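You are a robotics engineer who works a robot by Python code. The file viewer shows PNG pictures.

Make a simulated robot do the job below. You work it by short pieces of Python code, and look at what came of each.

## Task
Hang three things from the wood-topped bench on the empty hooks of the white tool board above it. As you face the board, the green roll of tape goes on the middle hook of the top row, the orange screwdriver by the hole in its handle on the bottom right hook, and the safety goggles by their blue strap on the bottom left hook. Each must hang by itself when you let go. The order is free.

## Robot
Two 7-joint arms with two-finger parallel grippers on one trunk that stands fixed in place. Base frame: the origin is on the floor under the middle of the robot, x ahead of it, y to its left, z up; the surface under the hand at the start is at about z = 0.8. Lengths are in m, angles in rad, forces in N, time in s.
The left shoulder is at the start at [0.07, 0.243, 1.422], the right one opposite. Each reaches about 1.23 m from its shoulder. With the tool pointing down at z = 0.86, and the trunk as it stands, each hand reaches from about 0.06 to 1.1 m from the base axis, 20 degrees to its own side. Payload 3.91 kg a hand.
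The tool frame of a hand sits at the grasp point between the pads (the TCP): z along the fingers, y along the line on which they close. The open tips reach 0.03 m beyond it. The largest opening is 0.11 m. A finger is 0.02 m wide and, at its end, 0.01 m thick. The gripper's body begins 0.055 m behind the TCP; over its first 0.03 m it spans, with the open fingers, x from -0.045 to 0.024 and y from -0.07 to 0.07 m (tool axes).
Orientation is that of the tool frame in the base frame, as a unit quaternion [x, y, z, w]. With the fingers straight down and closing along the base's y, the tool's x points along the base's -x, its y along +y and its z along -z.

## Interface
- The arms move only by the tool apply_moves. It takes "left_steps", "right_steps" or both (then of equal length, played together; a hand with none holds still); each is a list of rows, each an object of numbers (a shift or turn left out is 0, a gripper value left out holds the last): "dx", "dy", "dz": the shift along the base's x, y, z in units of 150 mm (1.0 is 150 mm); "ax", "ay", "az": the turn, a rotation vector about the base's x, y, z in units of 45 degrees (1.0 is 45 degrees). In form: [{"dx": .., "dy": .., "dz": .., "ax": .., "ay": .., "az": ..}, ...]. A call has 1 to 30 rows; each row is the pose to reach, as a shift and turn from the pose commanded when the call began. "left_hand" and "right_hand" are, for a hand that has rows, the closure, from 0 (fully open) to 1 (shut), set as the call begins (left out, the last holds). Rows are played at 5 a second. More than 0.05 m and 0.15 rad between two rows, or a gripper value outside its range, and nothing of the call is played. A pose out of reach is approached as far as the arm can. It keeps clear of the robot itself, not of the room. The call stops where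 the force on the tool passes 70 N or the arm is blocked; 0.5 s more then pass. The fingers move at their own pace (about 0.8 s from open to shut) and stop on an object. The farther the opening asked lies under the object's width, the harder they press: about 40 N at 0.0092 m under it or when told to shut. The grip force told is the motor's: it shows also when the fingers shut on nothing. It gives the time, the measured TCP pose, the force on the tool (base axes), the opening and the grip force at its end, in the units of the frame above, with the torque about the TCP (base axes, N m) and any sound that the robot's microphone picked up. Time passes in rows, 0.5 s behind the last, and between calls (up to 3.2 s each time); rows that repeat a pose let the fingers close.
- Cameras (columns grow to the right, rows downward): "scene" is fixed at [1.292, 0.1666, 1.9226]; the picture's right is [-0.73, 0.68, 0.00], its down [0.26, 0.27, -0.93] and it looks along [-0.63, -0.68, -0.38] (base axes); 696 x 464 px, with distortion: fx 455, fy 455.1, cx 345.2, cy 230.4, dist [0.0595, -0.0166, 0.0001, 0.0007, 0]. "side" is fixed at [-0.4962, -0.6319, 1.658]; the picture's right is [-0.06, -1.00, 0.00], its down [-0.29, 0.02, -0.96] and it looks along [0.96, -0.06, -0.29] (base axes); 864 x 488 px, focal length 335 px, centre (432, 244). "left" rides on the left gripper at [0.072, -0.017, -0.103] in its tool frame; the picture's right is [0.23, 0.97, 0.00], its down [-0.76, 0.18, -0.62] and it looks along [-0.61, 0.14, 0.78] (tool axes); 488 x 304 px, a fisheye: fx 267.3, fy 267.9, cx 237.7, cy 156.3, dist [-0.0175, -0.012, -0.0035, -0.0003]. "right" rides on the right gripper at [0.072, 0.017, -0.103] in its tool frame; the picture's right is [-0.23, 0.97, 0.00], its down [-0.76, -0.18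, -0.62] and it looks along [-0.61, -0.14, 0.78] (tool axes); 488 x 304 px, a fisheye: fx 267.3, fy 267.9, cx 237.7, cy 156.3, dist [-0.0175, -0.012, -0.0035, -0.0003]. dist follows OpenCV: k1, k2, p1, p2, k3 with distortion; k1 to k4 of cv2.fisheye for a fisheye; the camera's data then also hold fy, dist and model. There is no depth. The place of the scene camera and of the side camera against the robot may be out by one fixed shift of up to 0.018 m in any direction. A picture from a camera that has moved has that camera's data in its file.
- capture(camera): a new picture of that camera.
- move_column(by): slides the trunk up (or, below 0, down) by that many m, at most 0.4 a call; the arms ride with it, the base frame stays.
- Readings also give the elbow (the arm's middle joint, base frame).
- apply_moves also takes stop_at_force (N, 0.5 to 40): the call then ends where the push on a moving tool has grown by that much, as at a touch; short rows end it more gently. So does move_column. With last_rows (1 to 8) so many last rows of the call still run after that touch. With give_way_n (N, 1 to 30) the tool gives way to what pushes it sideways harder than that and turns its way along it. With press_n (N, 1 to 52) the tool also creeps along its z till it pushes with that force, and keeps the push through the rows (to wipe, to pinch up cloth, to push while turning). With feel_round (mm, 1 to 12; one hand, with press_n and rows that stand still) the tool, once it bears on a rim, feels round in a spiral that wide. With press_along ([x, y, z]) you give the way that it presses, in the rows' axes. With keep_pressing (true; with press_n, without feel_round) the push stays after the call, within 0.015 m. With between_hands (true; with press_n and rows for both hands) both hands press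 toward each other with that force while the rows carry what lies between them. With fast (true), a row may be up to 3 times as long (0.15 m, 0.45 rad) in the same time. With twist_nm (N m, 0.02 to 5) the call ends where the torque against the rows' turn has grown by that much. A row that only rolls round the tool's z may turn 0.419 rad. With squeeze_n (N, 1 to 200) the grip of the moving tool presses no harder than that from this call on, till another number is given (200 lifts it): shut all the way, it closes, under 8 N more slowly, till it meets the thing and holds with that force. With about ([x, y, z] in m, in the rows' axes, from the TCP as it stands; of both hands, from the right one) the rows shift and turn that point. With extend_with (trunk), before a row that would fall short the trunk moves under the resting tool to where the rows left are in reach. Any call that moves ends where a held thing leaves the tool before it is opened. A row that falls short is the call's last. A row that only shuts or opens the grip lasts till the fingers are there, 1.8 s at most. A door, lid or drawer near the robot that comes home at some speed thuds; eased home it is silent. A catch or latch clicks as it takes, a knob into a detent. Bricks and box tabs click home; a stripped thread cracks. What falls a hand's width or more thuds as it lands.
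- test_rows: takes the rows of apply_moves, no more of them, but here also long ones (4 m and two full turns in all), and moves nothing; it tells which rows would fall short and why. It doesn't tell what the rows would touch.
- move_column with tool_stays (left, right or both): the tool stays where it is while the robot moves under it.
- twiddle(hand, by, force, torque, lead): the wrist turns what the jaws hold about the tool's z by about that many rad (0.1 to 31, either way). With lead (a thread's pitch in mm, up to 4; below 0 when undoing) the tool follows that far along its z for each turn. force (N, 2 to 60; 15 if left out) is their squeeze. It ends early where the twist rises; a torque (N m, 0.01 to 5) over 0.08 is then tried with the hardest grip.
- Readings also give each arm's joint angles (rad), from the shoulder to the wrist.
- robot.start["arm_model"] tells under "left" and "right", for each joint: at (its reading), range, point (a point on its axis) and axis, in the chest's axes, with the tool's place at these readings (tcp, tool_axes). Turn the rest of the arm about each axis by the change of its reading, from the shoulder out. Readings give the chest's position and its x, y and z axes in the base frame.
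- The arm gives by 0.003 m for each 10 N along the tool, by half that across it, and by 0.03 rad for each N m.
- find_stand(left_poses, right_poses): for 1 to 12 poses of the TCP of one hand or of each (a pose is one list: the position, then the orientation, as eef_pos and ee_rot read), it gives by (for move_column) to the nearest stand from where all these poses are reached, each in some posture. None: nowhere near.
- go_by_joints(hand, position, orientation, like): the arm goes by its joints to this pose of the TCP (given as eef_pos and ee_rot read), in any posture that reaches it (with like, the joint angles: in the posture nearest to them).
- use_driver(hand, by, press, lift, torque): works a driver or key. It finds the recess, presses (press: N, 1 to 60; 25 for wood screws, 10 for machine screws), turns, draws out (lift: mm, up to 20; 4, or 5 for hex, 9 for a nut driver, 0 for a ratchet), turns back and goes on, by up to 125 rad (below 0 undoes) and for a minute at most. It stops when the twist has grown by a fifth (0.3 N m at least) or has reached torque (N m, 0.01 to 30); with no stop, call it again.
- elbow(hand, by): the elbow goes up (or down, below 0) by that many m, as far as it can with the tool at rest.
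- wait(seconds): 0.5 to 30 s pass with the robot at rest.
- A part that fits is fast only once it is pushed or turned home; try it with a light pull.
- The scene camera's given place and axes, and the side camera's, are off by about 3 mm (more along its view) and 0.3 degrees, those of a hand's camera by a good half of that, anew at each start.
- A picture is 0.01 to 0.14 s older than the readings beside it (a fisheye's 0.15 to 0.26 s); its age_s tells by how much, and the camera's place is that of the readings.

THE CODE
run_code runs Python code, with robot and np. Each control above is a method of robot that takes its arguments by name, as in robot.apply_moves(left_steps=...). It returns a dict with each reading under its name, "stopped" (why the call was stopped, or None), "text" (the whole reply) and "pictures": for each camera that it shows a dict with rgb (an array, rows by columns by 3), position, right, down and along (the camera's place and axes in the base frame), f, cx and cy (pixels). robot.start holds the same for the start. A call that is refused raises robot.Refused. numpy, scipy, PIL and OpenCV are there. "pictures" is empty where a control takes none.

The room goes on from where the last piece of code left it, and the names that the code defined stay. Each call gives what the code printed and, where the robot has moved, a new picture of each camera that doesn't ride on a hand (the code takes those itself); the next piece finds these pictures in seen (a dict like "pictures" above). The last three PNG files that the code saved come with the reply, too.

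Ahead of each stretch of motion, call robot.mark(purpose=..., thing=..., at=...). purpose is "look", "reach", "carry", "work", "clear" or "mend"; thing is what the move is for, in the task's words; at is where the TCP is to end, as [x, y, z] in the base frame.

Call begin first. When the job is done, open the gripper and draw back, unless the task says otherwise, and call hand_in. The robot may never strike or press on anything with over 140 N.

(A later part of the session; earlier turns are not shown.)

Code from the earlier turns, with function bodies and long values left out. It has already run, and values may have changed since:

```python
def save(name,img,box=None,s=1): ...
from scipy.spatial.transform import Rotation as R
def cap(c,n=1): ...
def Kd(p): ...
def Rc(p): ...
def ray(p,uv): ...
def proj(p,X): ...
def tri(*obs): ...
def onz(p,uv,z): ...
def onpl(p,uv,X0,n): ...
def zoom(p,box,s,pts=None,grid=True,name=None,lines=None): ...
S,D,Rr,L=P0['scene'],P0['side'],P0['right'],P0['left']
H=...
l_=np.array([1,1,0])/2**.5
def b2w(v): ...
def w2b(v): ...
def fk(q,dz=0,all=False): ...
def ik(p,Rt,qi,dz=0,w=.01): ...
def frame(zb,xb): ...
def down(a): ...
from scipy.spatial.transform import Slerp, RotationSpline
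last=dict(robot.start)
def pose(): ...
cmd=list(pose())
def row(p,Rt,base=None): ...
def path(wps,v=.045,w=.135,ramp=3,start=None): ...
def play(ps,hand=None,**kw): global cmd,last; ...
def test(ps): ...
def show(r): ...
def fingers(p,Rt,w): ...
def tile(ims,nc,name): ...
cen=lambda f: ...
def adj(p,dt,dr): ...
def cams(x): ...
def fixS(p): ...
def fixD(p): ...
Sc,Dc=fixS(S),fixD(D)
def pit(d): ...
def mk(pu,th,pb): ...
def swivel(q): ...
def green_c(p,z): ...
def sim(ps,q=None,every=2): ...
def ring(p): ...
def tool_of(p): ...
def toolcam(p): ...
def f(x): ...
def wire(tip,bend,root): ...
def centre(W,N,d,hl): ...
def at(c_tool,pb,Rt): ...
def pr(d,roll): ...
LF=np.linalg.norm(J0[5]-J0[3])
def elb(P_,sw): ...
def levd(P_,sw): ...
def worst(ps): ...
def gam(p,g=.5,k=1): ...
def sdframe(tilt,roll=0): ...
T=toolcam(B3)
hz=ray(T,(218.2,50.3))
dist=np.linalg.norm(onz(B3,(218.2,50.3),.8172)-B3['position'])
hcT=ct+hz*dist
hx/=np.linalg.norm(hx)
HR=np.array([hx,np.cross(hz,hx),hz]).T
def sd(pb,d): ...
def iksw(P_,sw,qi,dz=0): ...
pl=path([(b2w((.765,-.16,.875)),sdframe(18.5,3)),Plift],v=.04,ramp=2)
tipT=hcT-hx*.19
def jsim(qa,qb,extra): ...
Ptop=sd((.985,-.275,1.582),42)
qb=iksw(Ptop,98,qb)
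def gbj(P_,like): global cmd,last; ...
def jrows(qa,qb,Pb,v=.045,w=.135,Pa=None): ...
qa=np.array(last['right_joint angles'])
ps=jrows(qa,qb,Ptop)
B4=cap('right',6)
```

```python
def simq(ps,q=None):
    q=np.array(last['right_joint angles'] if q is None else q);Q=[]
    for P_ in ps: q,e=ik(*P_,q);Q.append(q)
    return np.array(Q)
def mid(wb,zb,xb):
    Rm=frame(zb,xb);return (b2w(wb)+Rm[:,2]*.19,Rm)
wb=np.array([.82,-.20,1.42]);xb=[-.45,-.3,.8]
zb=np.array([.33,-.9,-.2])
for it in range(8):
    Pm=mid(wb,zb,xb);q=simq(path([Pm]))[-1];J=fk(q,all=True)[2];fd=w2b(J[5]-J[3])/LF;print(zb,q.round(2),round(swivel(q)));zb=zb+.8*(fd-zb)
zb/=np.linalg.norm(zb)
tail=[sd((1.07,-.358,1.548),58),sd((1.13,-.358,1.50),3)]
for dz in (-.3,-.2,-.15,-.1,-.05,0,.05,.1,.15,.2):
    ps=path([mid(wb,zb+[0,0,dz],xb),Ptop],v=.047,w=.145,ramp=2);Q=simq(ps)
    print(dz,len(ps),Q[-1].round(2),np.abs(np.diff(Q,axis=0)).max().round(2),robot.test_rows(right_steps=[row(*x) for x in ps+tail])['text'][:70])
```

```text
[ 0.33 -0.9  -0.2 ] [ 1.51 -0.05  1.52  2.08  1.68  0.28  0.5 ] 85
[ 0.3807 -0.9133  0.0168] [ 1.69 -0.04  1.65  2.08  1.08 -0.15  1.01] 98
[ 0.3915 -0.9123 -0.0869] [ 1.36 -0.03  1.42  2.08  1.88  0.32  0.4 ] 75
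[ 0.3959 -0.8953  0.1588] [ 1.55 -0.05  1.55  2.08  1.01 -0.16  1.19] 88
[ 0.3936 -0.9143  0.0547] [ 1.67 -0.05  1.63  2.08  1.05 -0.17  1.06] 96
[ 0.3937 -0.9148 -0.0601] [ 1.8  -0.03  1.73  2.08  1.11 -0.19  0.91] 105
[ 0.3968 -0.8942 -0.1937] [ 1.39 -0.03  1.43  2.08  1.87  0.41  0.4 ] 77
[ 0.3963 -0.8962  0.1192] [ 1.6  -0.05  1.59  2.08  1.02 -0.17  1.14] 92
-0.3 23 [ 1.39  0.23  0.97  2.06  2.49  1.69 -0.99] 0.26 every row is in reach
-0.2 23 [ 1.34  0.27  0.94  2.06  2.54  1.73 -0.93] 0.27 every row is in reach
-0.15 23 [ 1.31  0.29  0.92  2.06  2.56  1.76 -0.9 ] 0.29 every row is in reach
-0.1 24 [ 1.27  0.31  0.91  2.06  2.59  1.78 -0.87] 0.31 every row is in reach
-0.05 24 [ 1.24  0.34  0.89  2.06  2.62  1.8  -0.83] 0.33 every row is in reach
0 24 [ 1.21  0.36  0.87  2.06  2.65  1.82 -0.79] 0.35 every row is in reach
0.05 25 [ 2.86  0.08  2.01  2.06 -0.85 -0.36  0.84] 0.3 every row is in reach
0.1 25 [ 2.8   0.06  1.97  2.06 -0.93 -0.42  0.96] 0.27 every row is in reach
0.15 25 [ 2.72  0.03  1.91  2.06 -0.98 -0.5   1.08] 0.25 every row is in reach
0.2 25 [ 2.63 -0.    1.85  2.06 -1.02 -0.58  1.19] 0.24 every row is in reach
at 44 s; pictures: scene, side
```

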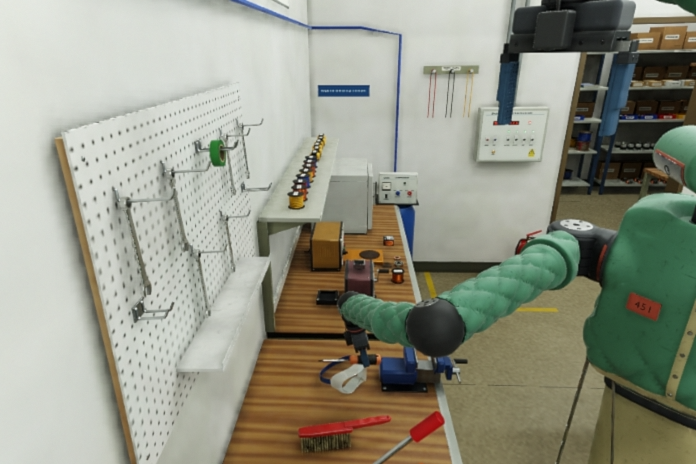

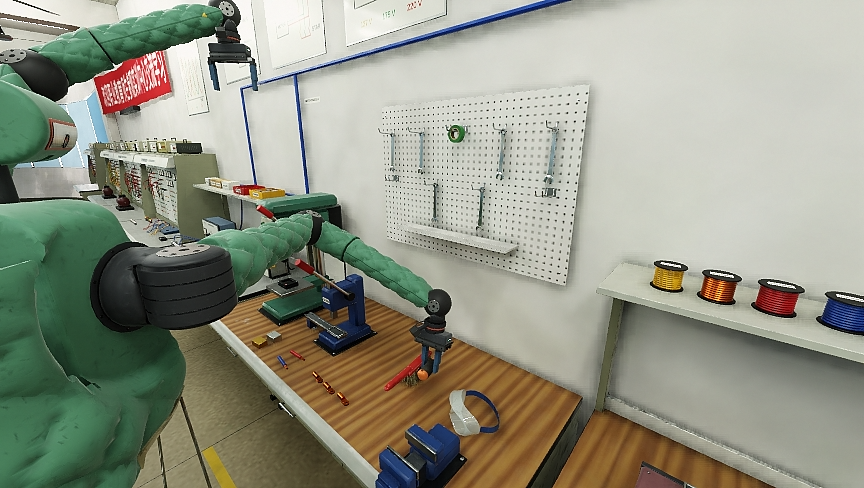

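```python
Pv=(b2w((.985,-.275,1.495)),frame([.985,-.17,.07],[0,0,1]))
q=np.array([2.3,.5,1.8,1.8,2.9,1,-1.8])
for sw in (175,160,130,100,70,40,0,-40,-80):
    q=iksw(Pv,sw,q);print(sw,q.round(2))
qb=iksw(Pv,105,np.array([1.9,0,1.5,2,-.1,-1.1,1.4]));print(qb)
jsim(qa,qb,tipT)
ps=jrows(qa,qb,Pv);print(len(ps));worst(ps);test(ps)
ps2=path([(b2w((.90,-.34,1.29)),frame([.35,-.85,-.4],[-.55,-.4,.7])),Pv]);print(len(ps2));worst(ps2);test(ps2)
```

```text
175 [ 2.82  0.36  2.16  2.1   3.08  1.08 -3.02]
160 [ 2.62  0.24  2.08  2.1   3.07  1.1  -2.76]
130 [ 2.21  0.07  1.85  2.1   3.07  1.13 -2.24]
100 [ 1.78  0.01  1.57  2.1   3.09  1.16 -1.72]
70 [ 1.35  0.07  1.3   2.1   3.12  1.17 -1.21]
40 [ 0.94  0.24  1.07  2.1   3.16  1.17 -0.7 ]
0 [ 0.42  0.57  0.88  2.1   3.2   1.15 -0.02]
-40 [-0.21  0.94  0.93  2.1   3.21  1.11  0.67]
-80 [-1.35  1.16  1.56  2.1   3.19  1.07  1.38]
[ 1.8561  0.0126  1.6222  2.0994 -0.053  -1.1516  1.336 ]
0.0 [ 0.79 -0.19  1.  ] z [-0.21 -0.03 -0.98] x [-0.97 -0.15  0.21] tip [ 0.93 -0.17  0.99] dev 0.0 lev 0.17
0.08 [ 0.79 -0.24  1.03] z [-0.19 -0.26 -0.94] x [-0.94 -0.22  0.26] tip [ 0.93 -0.2   1.01] dev 0.043 lev 0.182
0.17 [ 0.8  -0.28  1.07] z [-0.15 -0.48 -0.87] x [-0.9  -0.3   0.32] tip [ 0.94 -0.23  1.04] dev 0.08 lev 0.195
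0.25 [ 0.82 -0.32  1.12] z [-0.08 -0.66 -0.75] x [-0.84 -0.36  0.4 ] tip [ 0.94 -0.26  1.07] dev 0.11 lev 0.208
0.33 [ 0.84 -0.35  1.17] z [ 0.02 -0.79 -0.61] x [-0.77 -0.4   0.5 ] tip [ 0.95 -0.28  1.11] dev 0.132 lev 0.221
0.42 [ 0.86 -0.37  1.23] z [ 0.14 -0.88 -0.45] x [-0.69 -0.42  0.59] tip [ 0.96 -0.3   1.15] dev 0.143 lev 0.234
0.5 [ 0.89 -0.38  1.28] z [ 0.28 -0.91 -0.3 ] x [-0.59 -0.41  0.69] tip [ 0.97 -0.31  1.19] dev 0.144 lev 0.248
0.58 [ 0.91 -0.38  1.33] z [ 0.43 -0.89 -0.16] x [-0.49 -0.38  0.78] tip [ 0.98 -0.31  1.22] dev 0.135 lev 0.262
0.67 [ 0.94 -0.37  1.38] z [ 0.58 -0.81 -0.05] x [-0.39 -0.33  0.86] tip [ 0.98 -0.31  1.25] dev 0.118 lev 0.276
0.75 [ 0.96 -0.36  1.42] z [ 0.72 -0.69  0.03] x [-0.29 -0.25  0.92] tip [ 0.99 -0.31  1.28] dev 0.094 lev 0.29
0.83 [ 0.97 -0.33  1.45] z [ 0.84 -0.54  0.08] x [-0.2  -0.17  0.96] tip [ 0.99 -0.3   1.31] dev 0.065 lev 0.304
0.92 [ 0.98 -0.31  1.48] z [ 0.93 -0.36  0.09] x [-0.13 -0.08  0.99] tip [ 0.99 -0.29  1.33] dev 0.034 lev 0.318
1.0 [ 0.98 -0.28  1.5 ] z [ 0.98 -0.17  0.07] x [-0.07  0.01  1.  ] tip [ 0.98 -0.27  1.35] dev 0.0 lev 0.332
24
[(0.1, 85), (0.099, 85), (0.099, 85), (0.099, 85), (0.101, 85), (0.101, 80), (0.101, 80), (0.101, 80), (0.102, 80), (0.104, 80), (0.106, 75), (0.106, 75), (0.107, 75), (0.109, 75), (0.111, 75), (0.114, 75), (0.117, 75), (0.12, 70), (0.123, 70), (0.126, 70), (0.13, 70), (0.135, 70), (0.138, 70), (0.14, 70)]
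every row is in reach
24
[(0.099, 85), (0.099, 85), (0.101, 85), (0.101, 80), (0.1, 80), (0.101, 80), (0.101, 80), (0.101, 75), (0.1, 75), (0.099, 75), (0.099, 75), (0.098, 75), (0.098, 75), (0.099, 75), (0.1, 75), (0.102, 70), (0.103, 70), (0.106, 70), (0.11, 70), (0.116, 70), (0.123, 70), (0.131, 70), (0.137, 70), (0.14, 70)]
every row is in reach
at 44 s; pictures: scene, side
```

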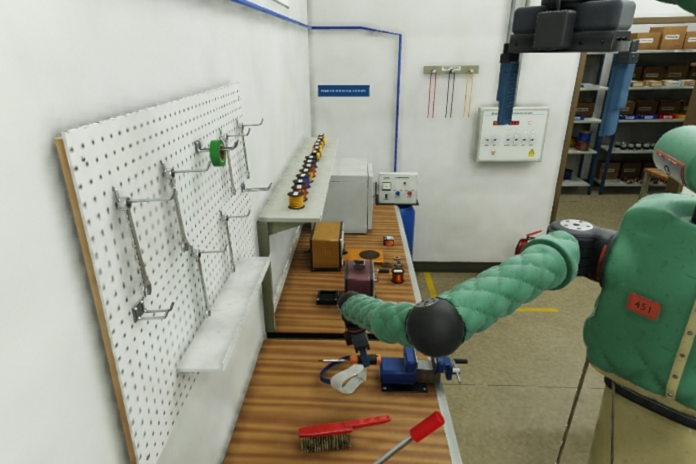

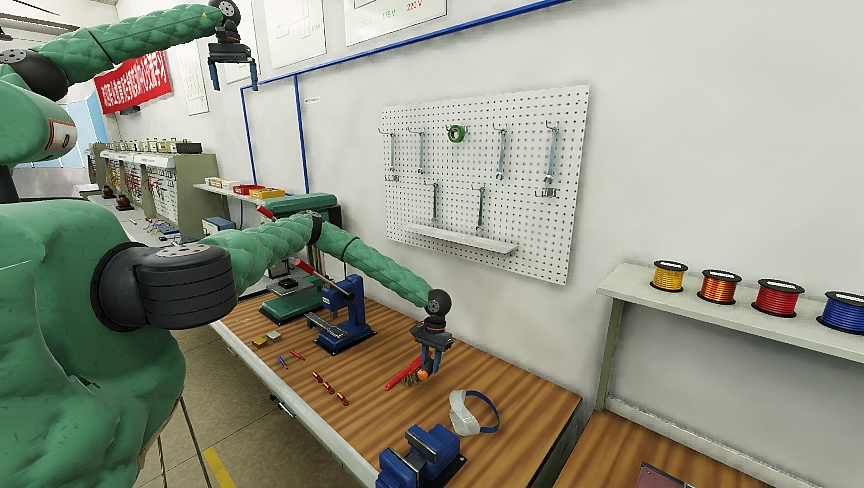

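```python
mk('carry','orange screwdriver',(1.09,-.358,1.46))
play(ps);print(swivel(last['right_joint angles']))
cap('right',5);B4=cap('right',8)
BR=b2w([(1.085,-.358,1.522),(1.085,-.380,1.522),(1.095,-.358,1.504),(1.095,-.380,1.504),(1.173,-.358,1.499),(1.173,-.380,1.499)])
zoom(B4,(0,0,488,304),2.5,name='a.png');zoom(B4,(260,0,400,100),10,name='b.png',pts=proj(B4,BR))
```

```text
t 50.7 stopped None | pos(b) [ 0.9847 -0.2739  1.4923] err mm [-0.3  1.1 -2.7] rot err 0.0035 | F(b) [ 0.3 -0.3 -0.4] T [0.   0.03 0.02] w 0.032 g 39.9 
   q [2.096, 0.042, 1.775, 2.101, -0.059, -1.138, 1.049] elbow [0.5411, -0.2997, 1.6845] chest [0.0137, -0.0044, 1.4191]
121.56939928928685
at 51 s; pictures: scene, side, a.png, b.png
```

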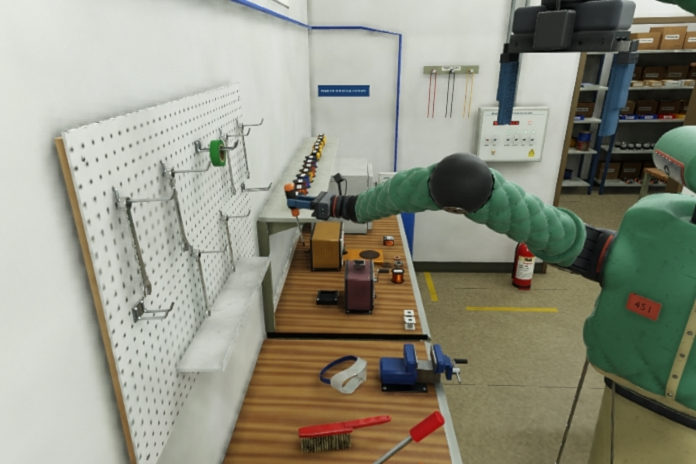

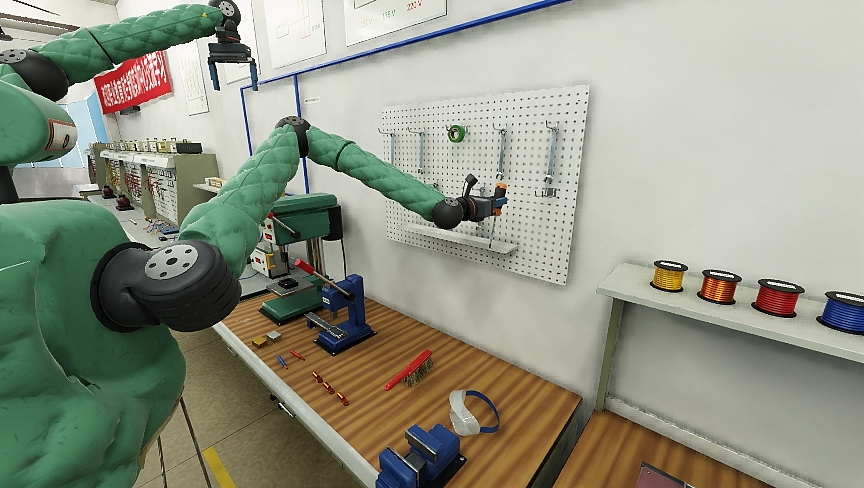

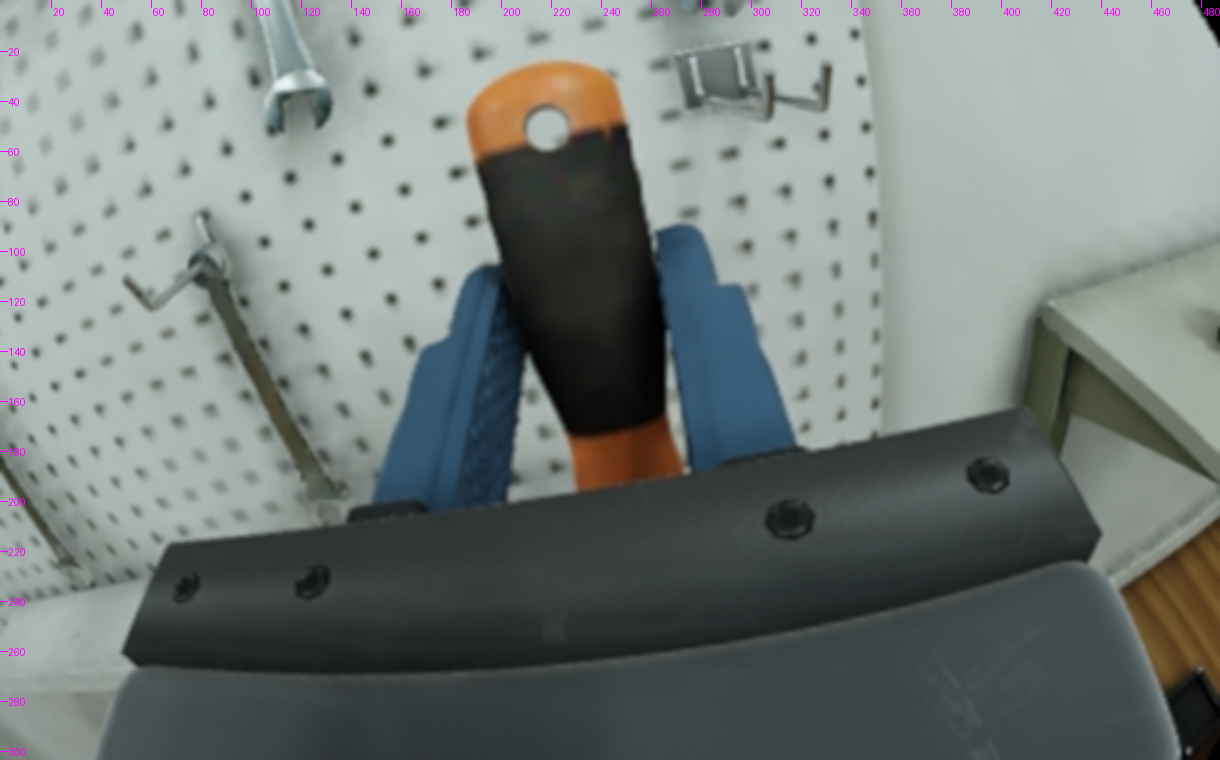

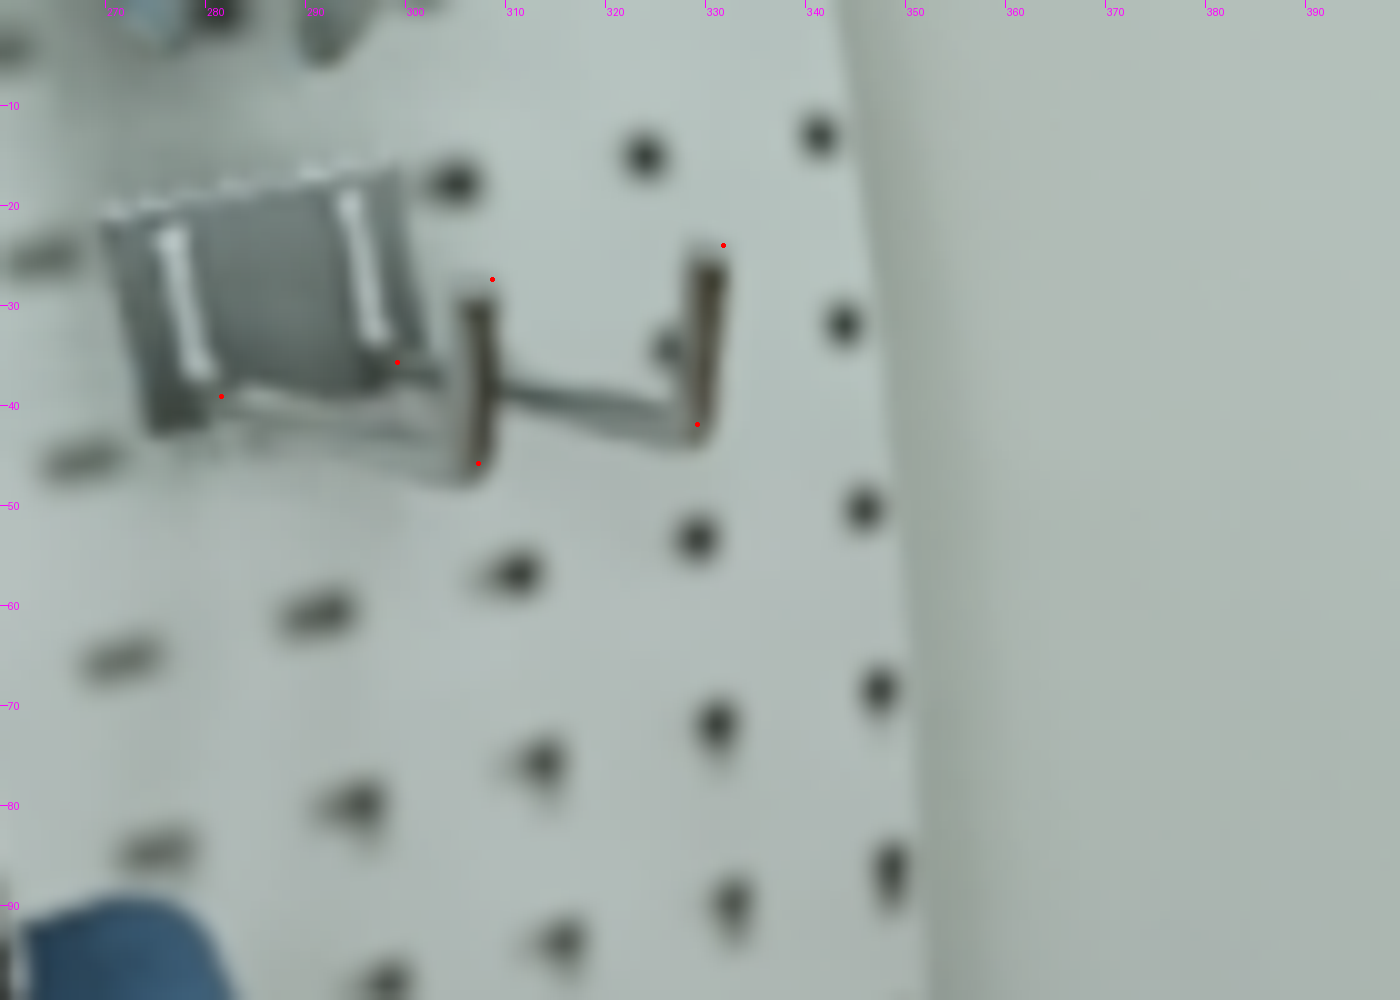

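```python
ob={'BR Ltip':(307.3,28.5),'BR Rtip':(330.5,25),'BR Lbend':(306.3,45.8),'BR Rbend':(328.3,42.2),'BR Lroot':(280,39),'BR Rroot':(297.5,35.7)}
for k,uv in ob.items():
    o=[(Sc if p is S else Dc if p is D else p,u) for p,u in H[k]]+[(B4,uv)]*6
    X,e=tri(*o);print(k,w2b(X),e[:4],w2b(onpl(B4,uv,b2w((0,-.357 if ' L' in k else -.379,0)),l_)))
tipB=np.array([1.0855,-.357,1.521])
def ax(d): return np.array([np.cos(np.radians(d)),0,-np.sin(np.radians(d))])
ps=path([sd((1.04,-.335,1.553),42),sd(tipB-ax(60)*.029,60)],v=.03,w=.12,ramp=3)
q=sim(ps,every=4)
play(ps)
cap('right',6);B5=cap('right',8)
BR=b2w([tipB,tipB+(0,-.022,0),(1.0945,-.357,1.504),(1.0945,-.379,1.504),(1.173,-.357,1.499),(1.173,-.379,1.499)])
S5=fixS(cap('scene',6))
def hole_now(pic):
    p,Rt=tool_of(pic);a=w2b(Rt@hz);print('hole centre',w2b(p+Rt@hcT),'pitch',round(np.degrees(np.arctan2(-a[2],a[0])),1),'lat',round(a[1],3),'| cmd',w2b(cmd[0]+cmd[1]@hcT))
hole_now(B5)
zoom(B5,(170,0,300,100),10,name='a.png',pts=proj(B5,BR));zoom(S5,(225,130,335,230),10,name='b.png')
```

```text
BR Ltip [ 1.085  -0.3571  1.5211] [0.0005 0.0019 0.0025 0.0005] [ 1.0861 -0.357   1.5211]
BR Rtip [ 1.0857 -0.3793  1.5211] [0.0012 0.0025 0.0022 0.0003] [ 1.0858 -0.379   1.5212]
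BR Lbend [ 1.0956 -0.3572  1.5035] [0.0015 0.0029 0.0017 0.0006] [ 1.095  -0.357   1.5042]
BR Rbend [ 1.0954 -0.3789  1.5034] [0.0018 0.0037 0.0015 0.0005] [ 1.095  -0.379   1.5039]
BR Lroot [ 1.1739 -0.3565  1.4987] [0.0034 0.0008 0.0007 0.0007] [ 1.1763 -0.357   1.4989]
BR Rroot [ 1.1749 -0.3787  1.4984] [0.0029 0.0014 0.0006 0.0006] [ 1.1763 -0.379   1.4988]
0 [ 2.11  0.05  1.76  2.09 -0.12 -1.12  1.06] 0.0 sw 122 elb [0.61 0.17 1.69] lever 0.453
4 [ 2.29  0.09  1.67  1.98 -0.78 -0.9   1.27] 0.0 sw 129 elb [0.58 0.11 1.77] lever 0.525
8 [ 2.29  0.17  1.59  1.74 -1.47 -0.9   1.77] 0.0 sw 126 elb [0.6  0.08 1.76] lever 0.531
9 [ 2.28  0.18  1.58  1.71 -1.52 -0.92  1.82] 0.0 sw 125 elb [0.61 0.08 1.76] lever 0.529
t 53.9 stopped None | pos(b) [ 1.0254 -0.3538  1.5389] err mm [ 3.4  1.1 -3.1] rot err 0.0031 | F(b) [ 1.2 -0.1 -0.4] T [ 0.01 -0.05  0.03] w 0.032 g 39.8 
   q [2.374, 0.176, 1.653, 1.714, -1.592, -0.815, 1.812] elbow [0.4393, -0.3759, 1.7969] chest [0.0136, -0.0063, 1.4195]
hole centre [ 1.0757 -0.3548  1.5428] pitch 59.9 lat 0.001 | cmd [ 1.071  -0.357   1.5461]
at 54 s; pictures: scene, side, a.png, b.png
```

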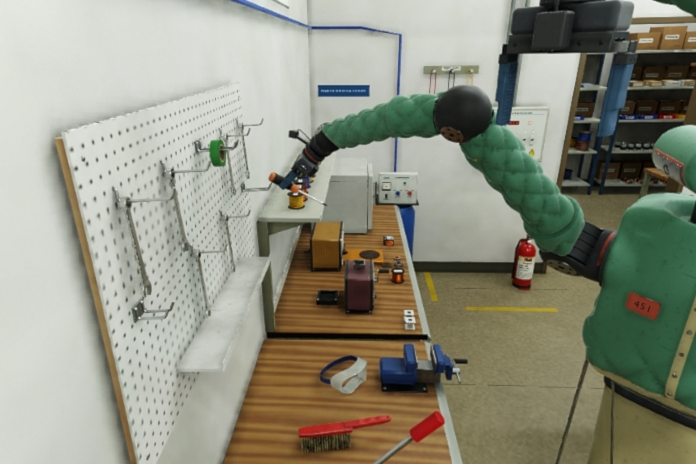

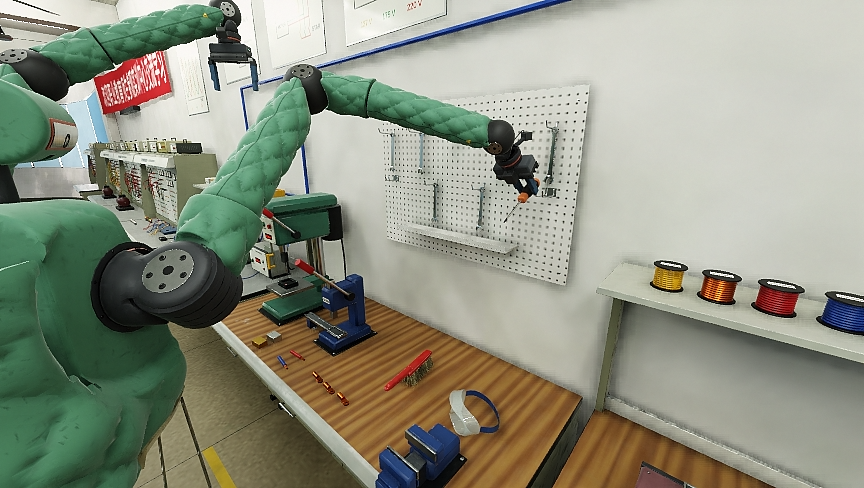

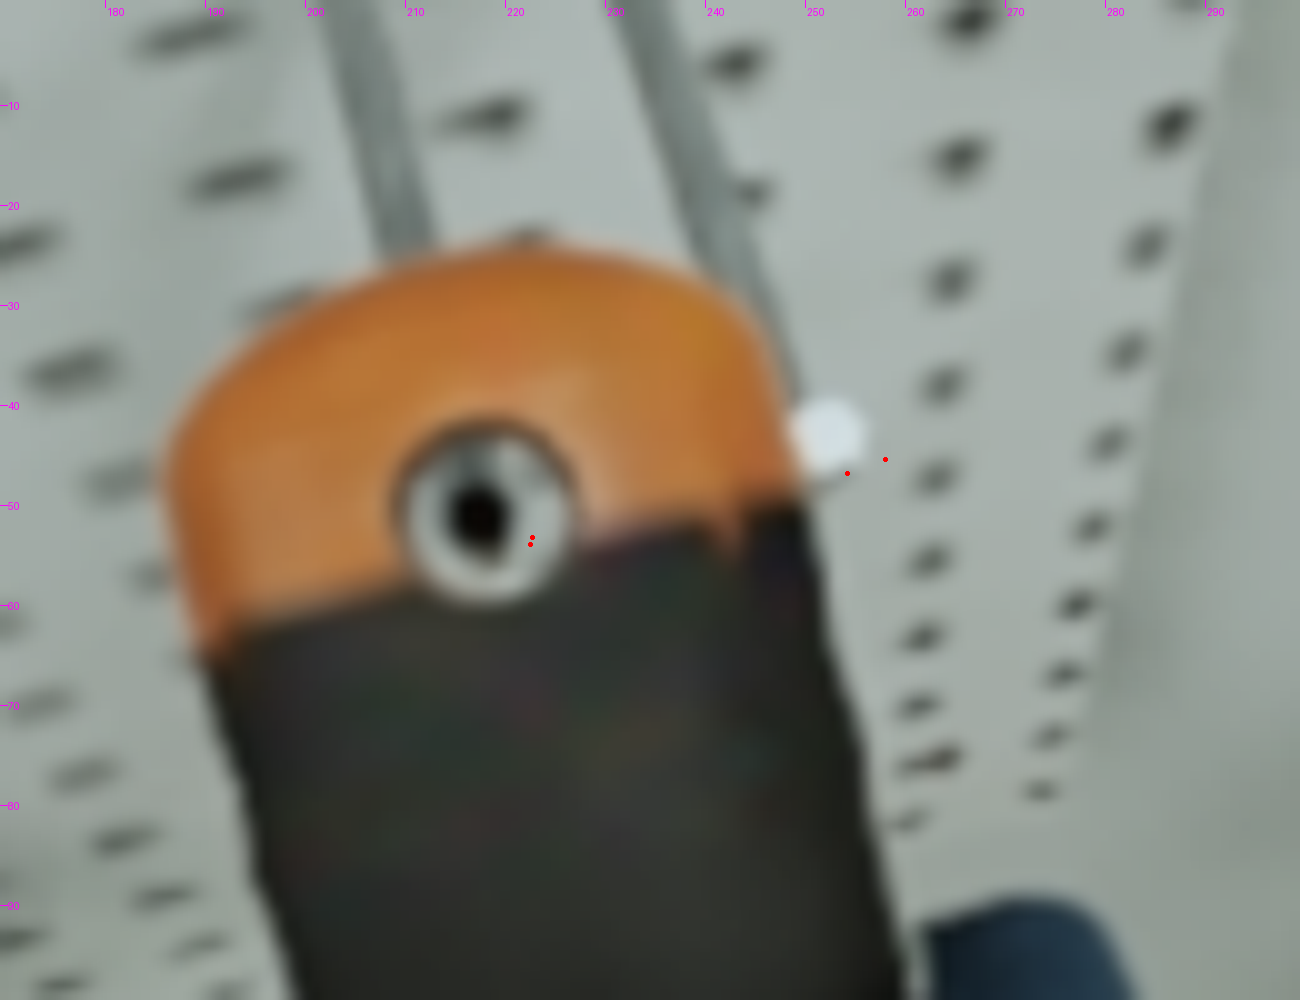

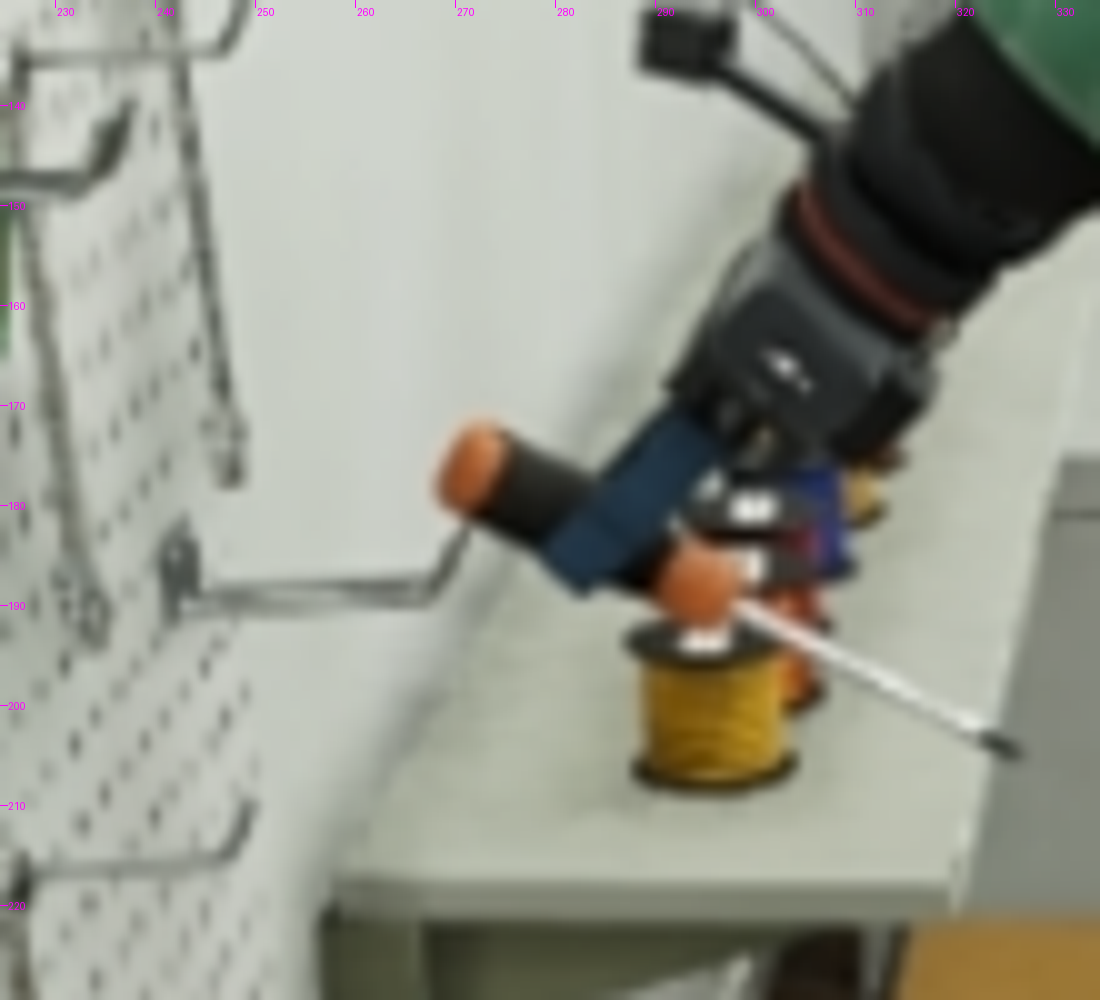

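```python
tipB=np.array([1.0855,-.3565,1.521])
mk('carry','orange screwdriver',(1.045,-.355,1.505))
ps=[sd(tipB+ax(60)*s,60) for s in np.arange(-.026,.0141,.0025)]
play(ps,stop_at_force=3)
def look(nm='a.png'):
    global Bn,Sn
    cap('right',3);Bn=cap('right',5);Sn=fixS(cap('scene',5));hole_now(Bn)
    tile([zoom(Bn,(175,0,285,100),7),zoom(Sn,(225,140,335,240),7)],2,nm)
look()
```

```text
t: 57.6
left_eef_pos: [0.7369, -0.0778, 1.8568]
left_ee_rot: [0.0, 1.0, 0.002, -0.002]
left_ft_force: [0.3, 0.9, 0.2]
left_torque: [0.02, -0.02, 0.01]
left_width: 0.1099
left_grasp_force: 0.2
left_joint angles: [2.407, 0.119, -1.705, 0.949, -0.85, 2.005, -2.201]
left_elbow: [0.4397, 0.2694, 1.8195]
right_eef_pos: [0.4872, -0.9875, 1.5093]
right_ee_rot: [0.85, -0.363, 0.324, 0.203]
right_ft_force: [-0.6, 2.1, -3.0]
right_torque: [0.05, 0.03, 0.02]
right_width: 0.032
right_grasp_force: 40.6
right_joint angles: [2.347, 0.211, 1.688, 1.695, -1.552, -0.791, 1.787]
right_elbow: [0.445, -0.3941, 1.7846]
right joints allow a turn about the tool's z of: [1.047, -4.887]
trunk travel left (down, up): [-0.866, 0.074]
chest position: [0.0132, -0.0058, 1.4195]
chest axes: [[1.0, 0.0, -0.0089], [0.0, 1.0, 0.0037], [0.0089, -0.0037, 1.0]]
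stopped in row 16 (right hand): the force on the tool changed by as much as was asked; the commanded pose now lies on the row's line, as far along as the tool got
t 57.6 stopped stopped in row 16 (right hand): the force on the tool changed by as much as was asked; the commanded pose now lies on the row's line, as far along as the tool got | pos(b) [ 1.0428 -0.3538  1.5093] err mm [0. 0. 0.] rot err 0.0 | F(b) [-1.9  1.1 -3. ] T [0.01 0.06 0.02] w 0.032 g 40.6 
   q [2.347, 0.211, 1.688, 1.695, -1.552, -0.791, 1.787] elbow [0.445, -0.3941, 1.7846] chest [0.0132, -0.0058, 1.4195]
hole centre [ 1.092  -0.3558  1.5128] pitch 60.1 lat 0.002 | cmd [ 1.0917 -0.3557  1.5134]
at 58 s; pictures: scene, side, a.png
```

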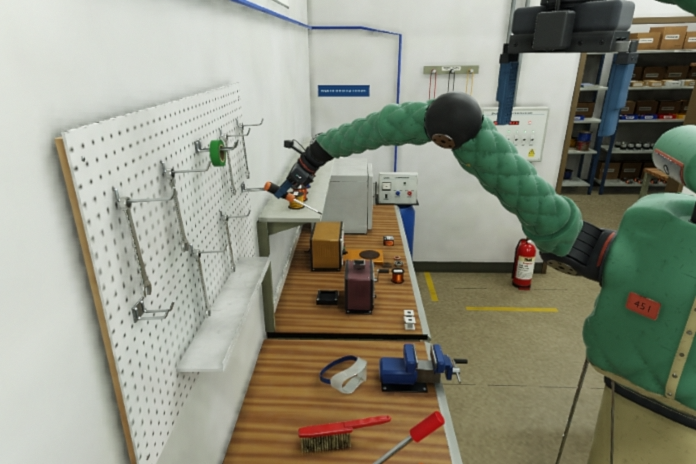

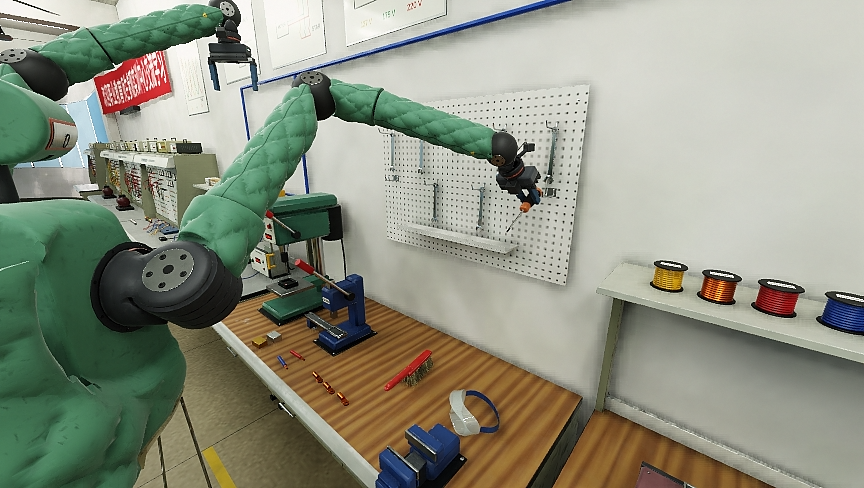

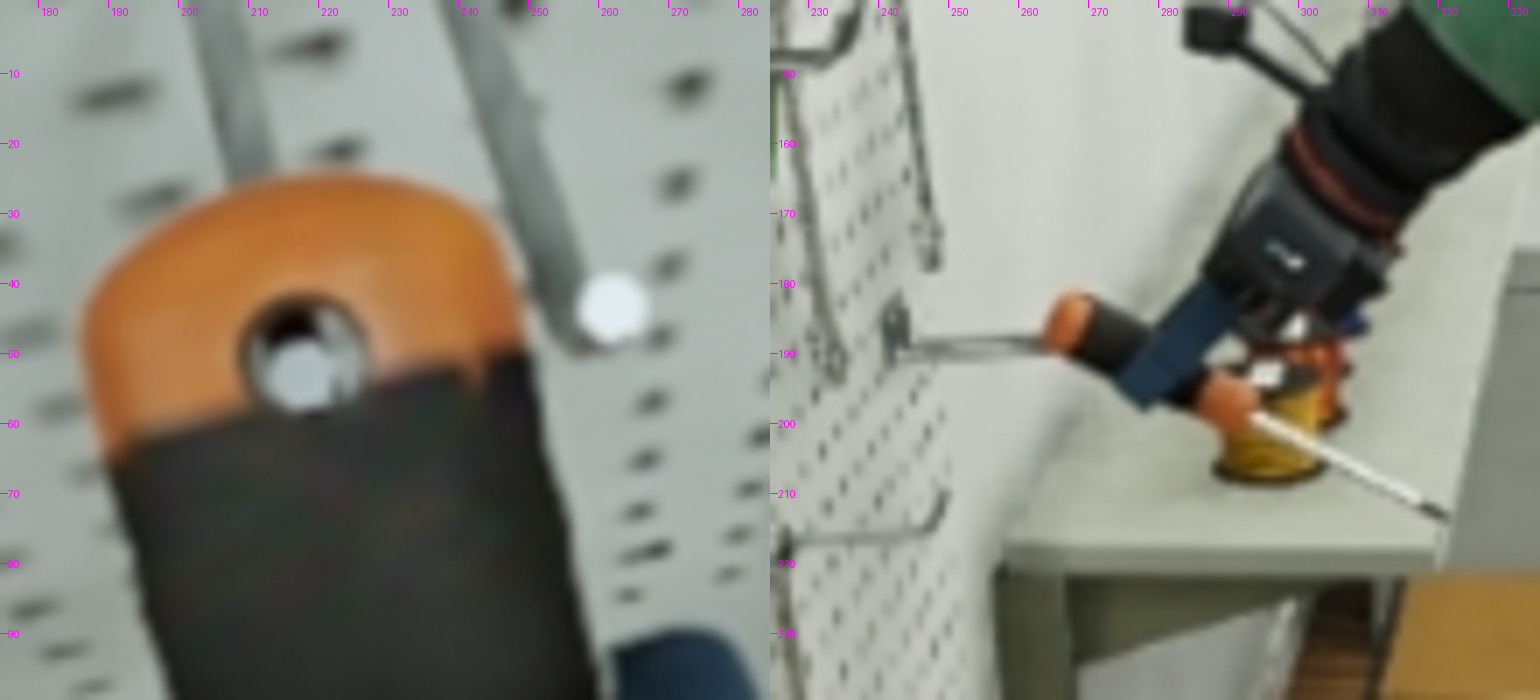

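```python
def inhole(uvL,uvR,sp=.022):
    a,b=HR.T@ray(T,uvL),HR.T@ray(T,uvR);a/=a[2];b/=b[2];d=sp/np.linalg.norm(a-b)
    return ((a*d-[0,0,dist])*1000).round(1),((b*d-[0,0,dist])*1000).round(1)
print('before',inhole((217.3,51),(252.3,43)))
print('now',inhole((217.7,53),(262,43.6)))
b=HR.T@ray(T,(257,46.5));print('Rbend',(b/b[1]*.0217-[0,0,dist])*1000)
Bn=cap('right',12);hole_now(Bn)
zoom(gam(Bn,.8),(195,20,275,70),16,name='a.png')
Dn=fixD(cap('side',8));zoom(Dn,(500,160,570,225),14,name='b.png')
for i in range(4): hole_now(cap('right',1))
```

```text
before (array([-0.3, -0.6, 25.6]), array([-0.3, 21.4, 25.6]))
now (array([-1.2, -0.5, -9.5]), array([-1.5, 21.5, -9.5]))
Rbend [-2.7843 21.7    11.3697]
hole centre [ 1.092  -0.3558  1.5128] pitch 60.1 lat 0.002 | cmd [ 1.0917 -0.3557  1.5134]
hole centre [ 1.092  -0.3558  1.5128] pitch 60.1 lat 0.002 | cmd [ 1.0917 -0.3557  1.5134]
hole centre [ 1.092  -0.3558  1.5128] pitch 60.1 lat 0.002 | cmd [ 1.0917 -0.3557  1.5134]
hole centre [ 1.092  -0.3558  1.5128] pitch 60.1 lat 0.002 | cmd [ 1.0917 -0.3557  1.5134]
hole centre [ 1.092  -0.3558  1.5128] pitch 60.1 lat 0.002 | cmd [ 1.0917 -0.3557  1.5134]
at 58 s; pictures: a.png, b.png
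```

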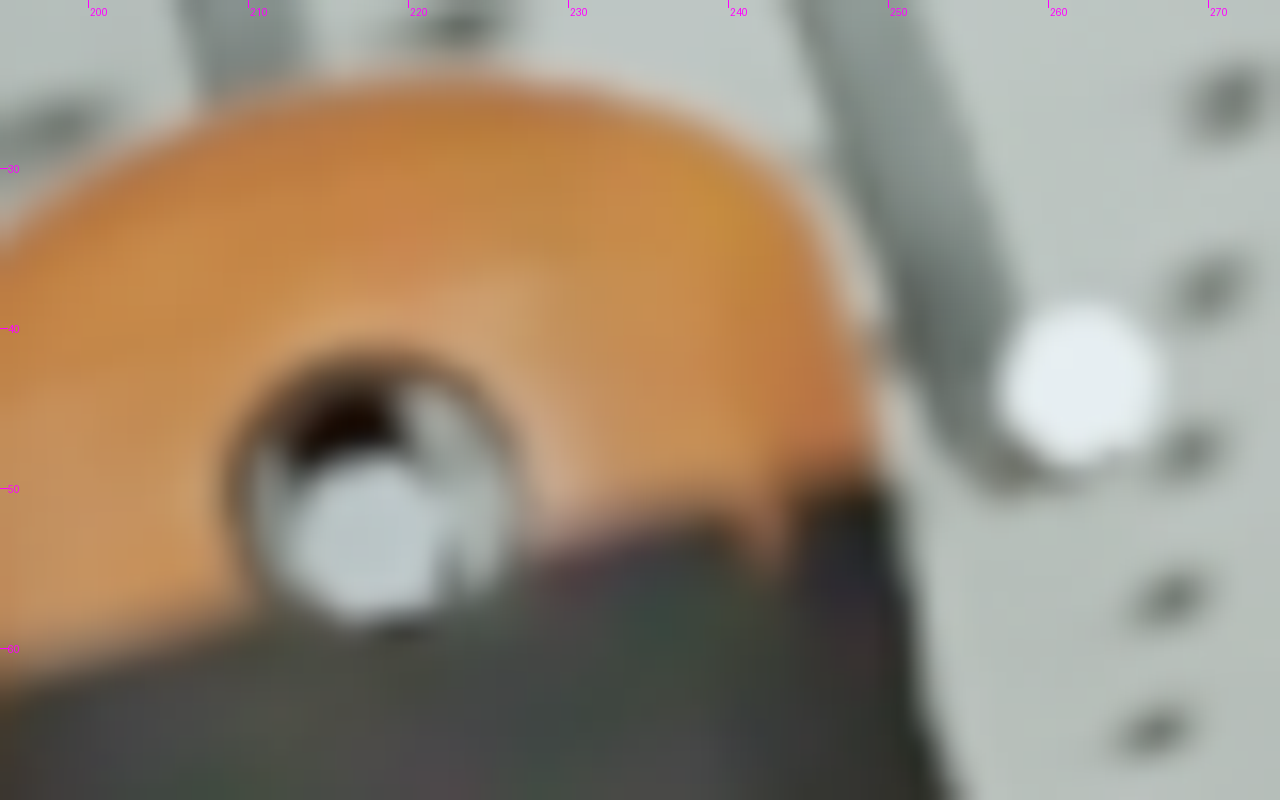

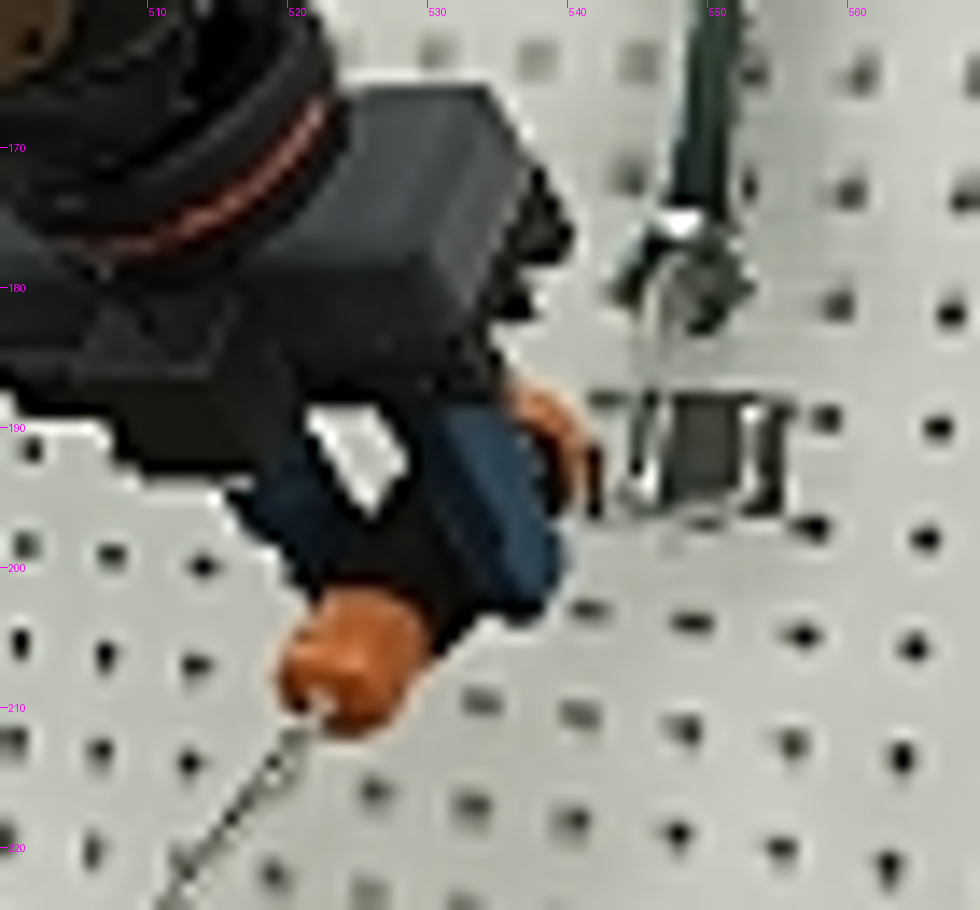

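```python
def ux(d): return np.array([np.sin(np.radians(d)),0,np.cos(np.radians(d))])
c_now=tipB+ax(60)*.0097
cmd=list(sd(c_now,60))
bendC=c_now+ux(60)*(-.0025-.0005)+ax(60)*.011+np.array([0,.0005,0])
def onb(zb,d,xb=-.002): return sd(bendC-ux(d)*xb-ax(d)*zb,d)
def play2(ps,**kw):
    global cmd
    c0=tuple(cmd);r=robot.apply_moves(right_steps=[row(*x) for x in ps],**kw)
    globals()['last']=r
    if r['stopped']:
        import re
        k=int(re.search(r'row (\d+)',r['stopped']).group(1));allp=[c0]+list(ps);p,Rt=pose();best=None
        if 'measured one' in r['stopped']: cmd=[p,Rt]
        else:
            for i in range(max(0,k-3),k):
                a,b=allp[i],allp[i+1];sl=Slerp([0,1],R.from_matrix([a[1],b[1]]))
                for t in np.linspace(0,1,21):
                    pp=a[0]+(b[0]-a[0])*t;e=np.linalg.norm(pp-p)
                    if best is None or e<best[0]: best=(e,pp,sl(t).as_matrix(),i+t)
            cmd=[best[1],best[2]];print('got to row',best[3])
    else: cmd=list(ps[-1])
    show(r)
    if 'heard' in r['text']: print(r['text'][r['text'].index('heard'):][:60])
    return r
steps=[(11,58),(10.5,55.5),(9.7,53),(8.7,50.5),(7.5,48.3),(6.3,46.5),(5.1,44.8),(4,43.2)]
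ps=[onb(z/1000,d) for z,d in steps]
play2(ps,stop_at_force=7)
look()
```

```text
got to row 4.35
t 59.3 stopped stopped in row 6 (right hand): the force on the tool changed by as much as was asked; the commanded pose now lies on the row's line, as far along as the tool got | pos(b) [ 1.0439 -0.3533  1.497 ] err mm [1.9 0.6 0.6] rot err 0.0133 | F(b) [ 3.4 -0.3  1.8] T [ 0.04  0.04 -0.03] w 0.0322 g 39.1 
   q [2.375, 0.209, 1.742, 1.782, -1.19, -0.723, 1.477] elbow [0.4322, -0.3893, 1.7893] chest [0.0135, -0.0065, 1.4195]
hole centre [ 1.0911 -0.3557  1.5114] pitch 49.1 lat -0.001 | cmd [ 1.0894 -0.356   1.5092]
at 59 s; pictures: scene, side, a.png
```

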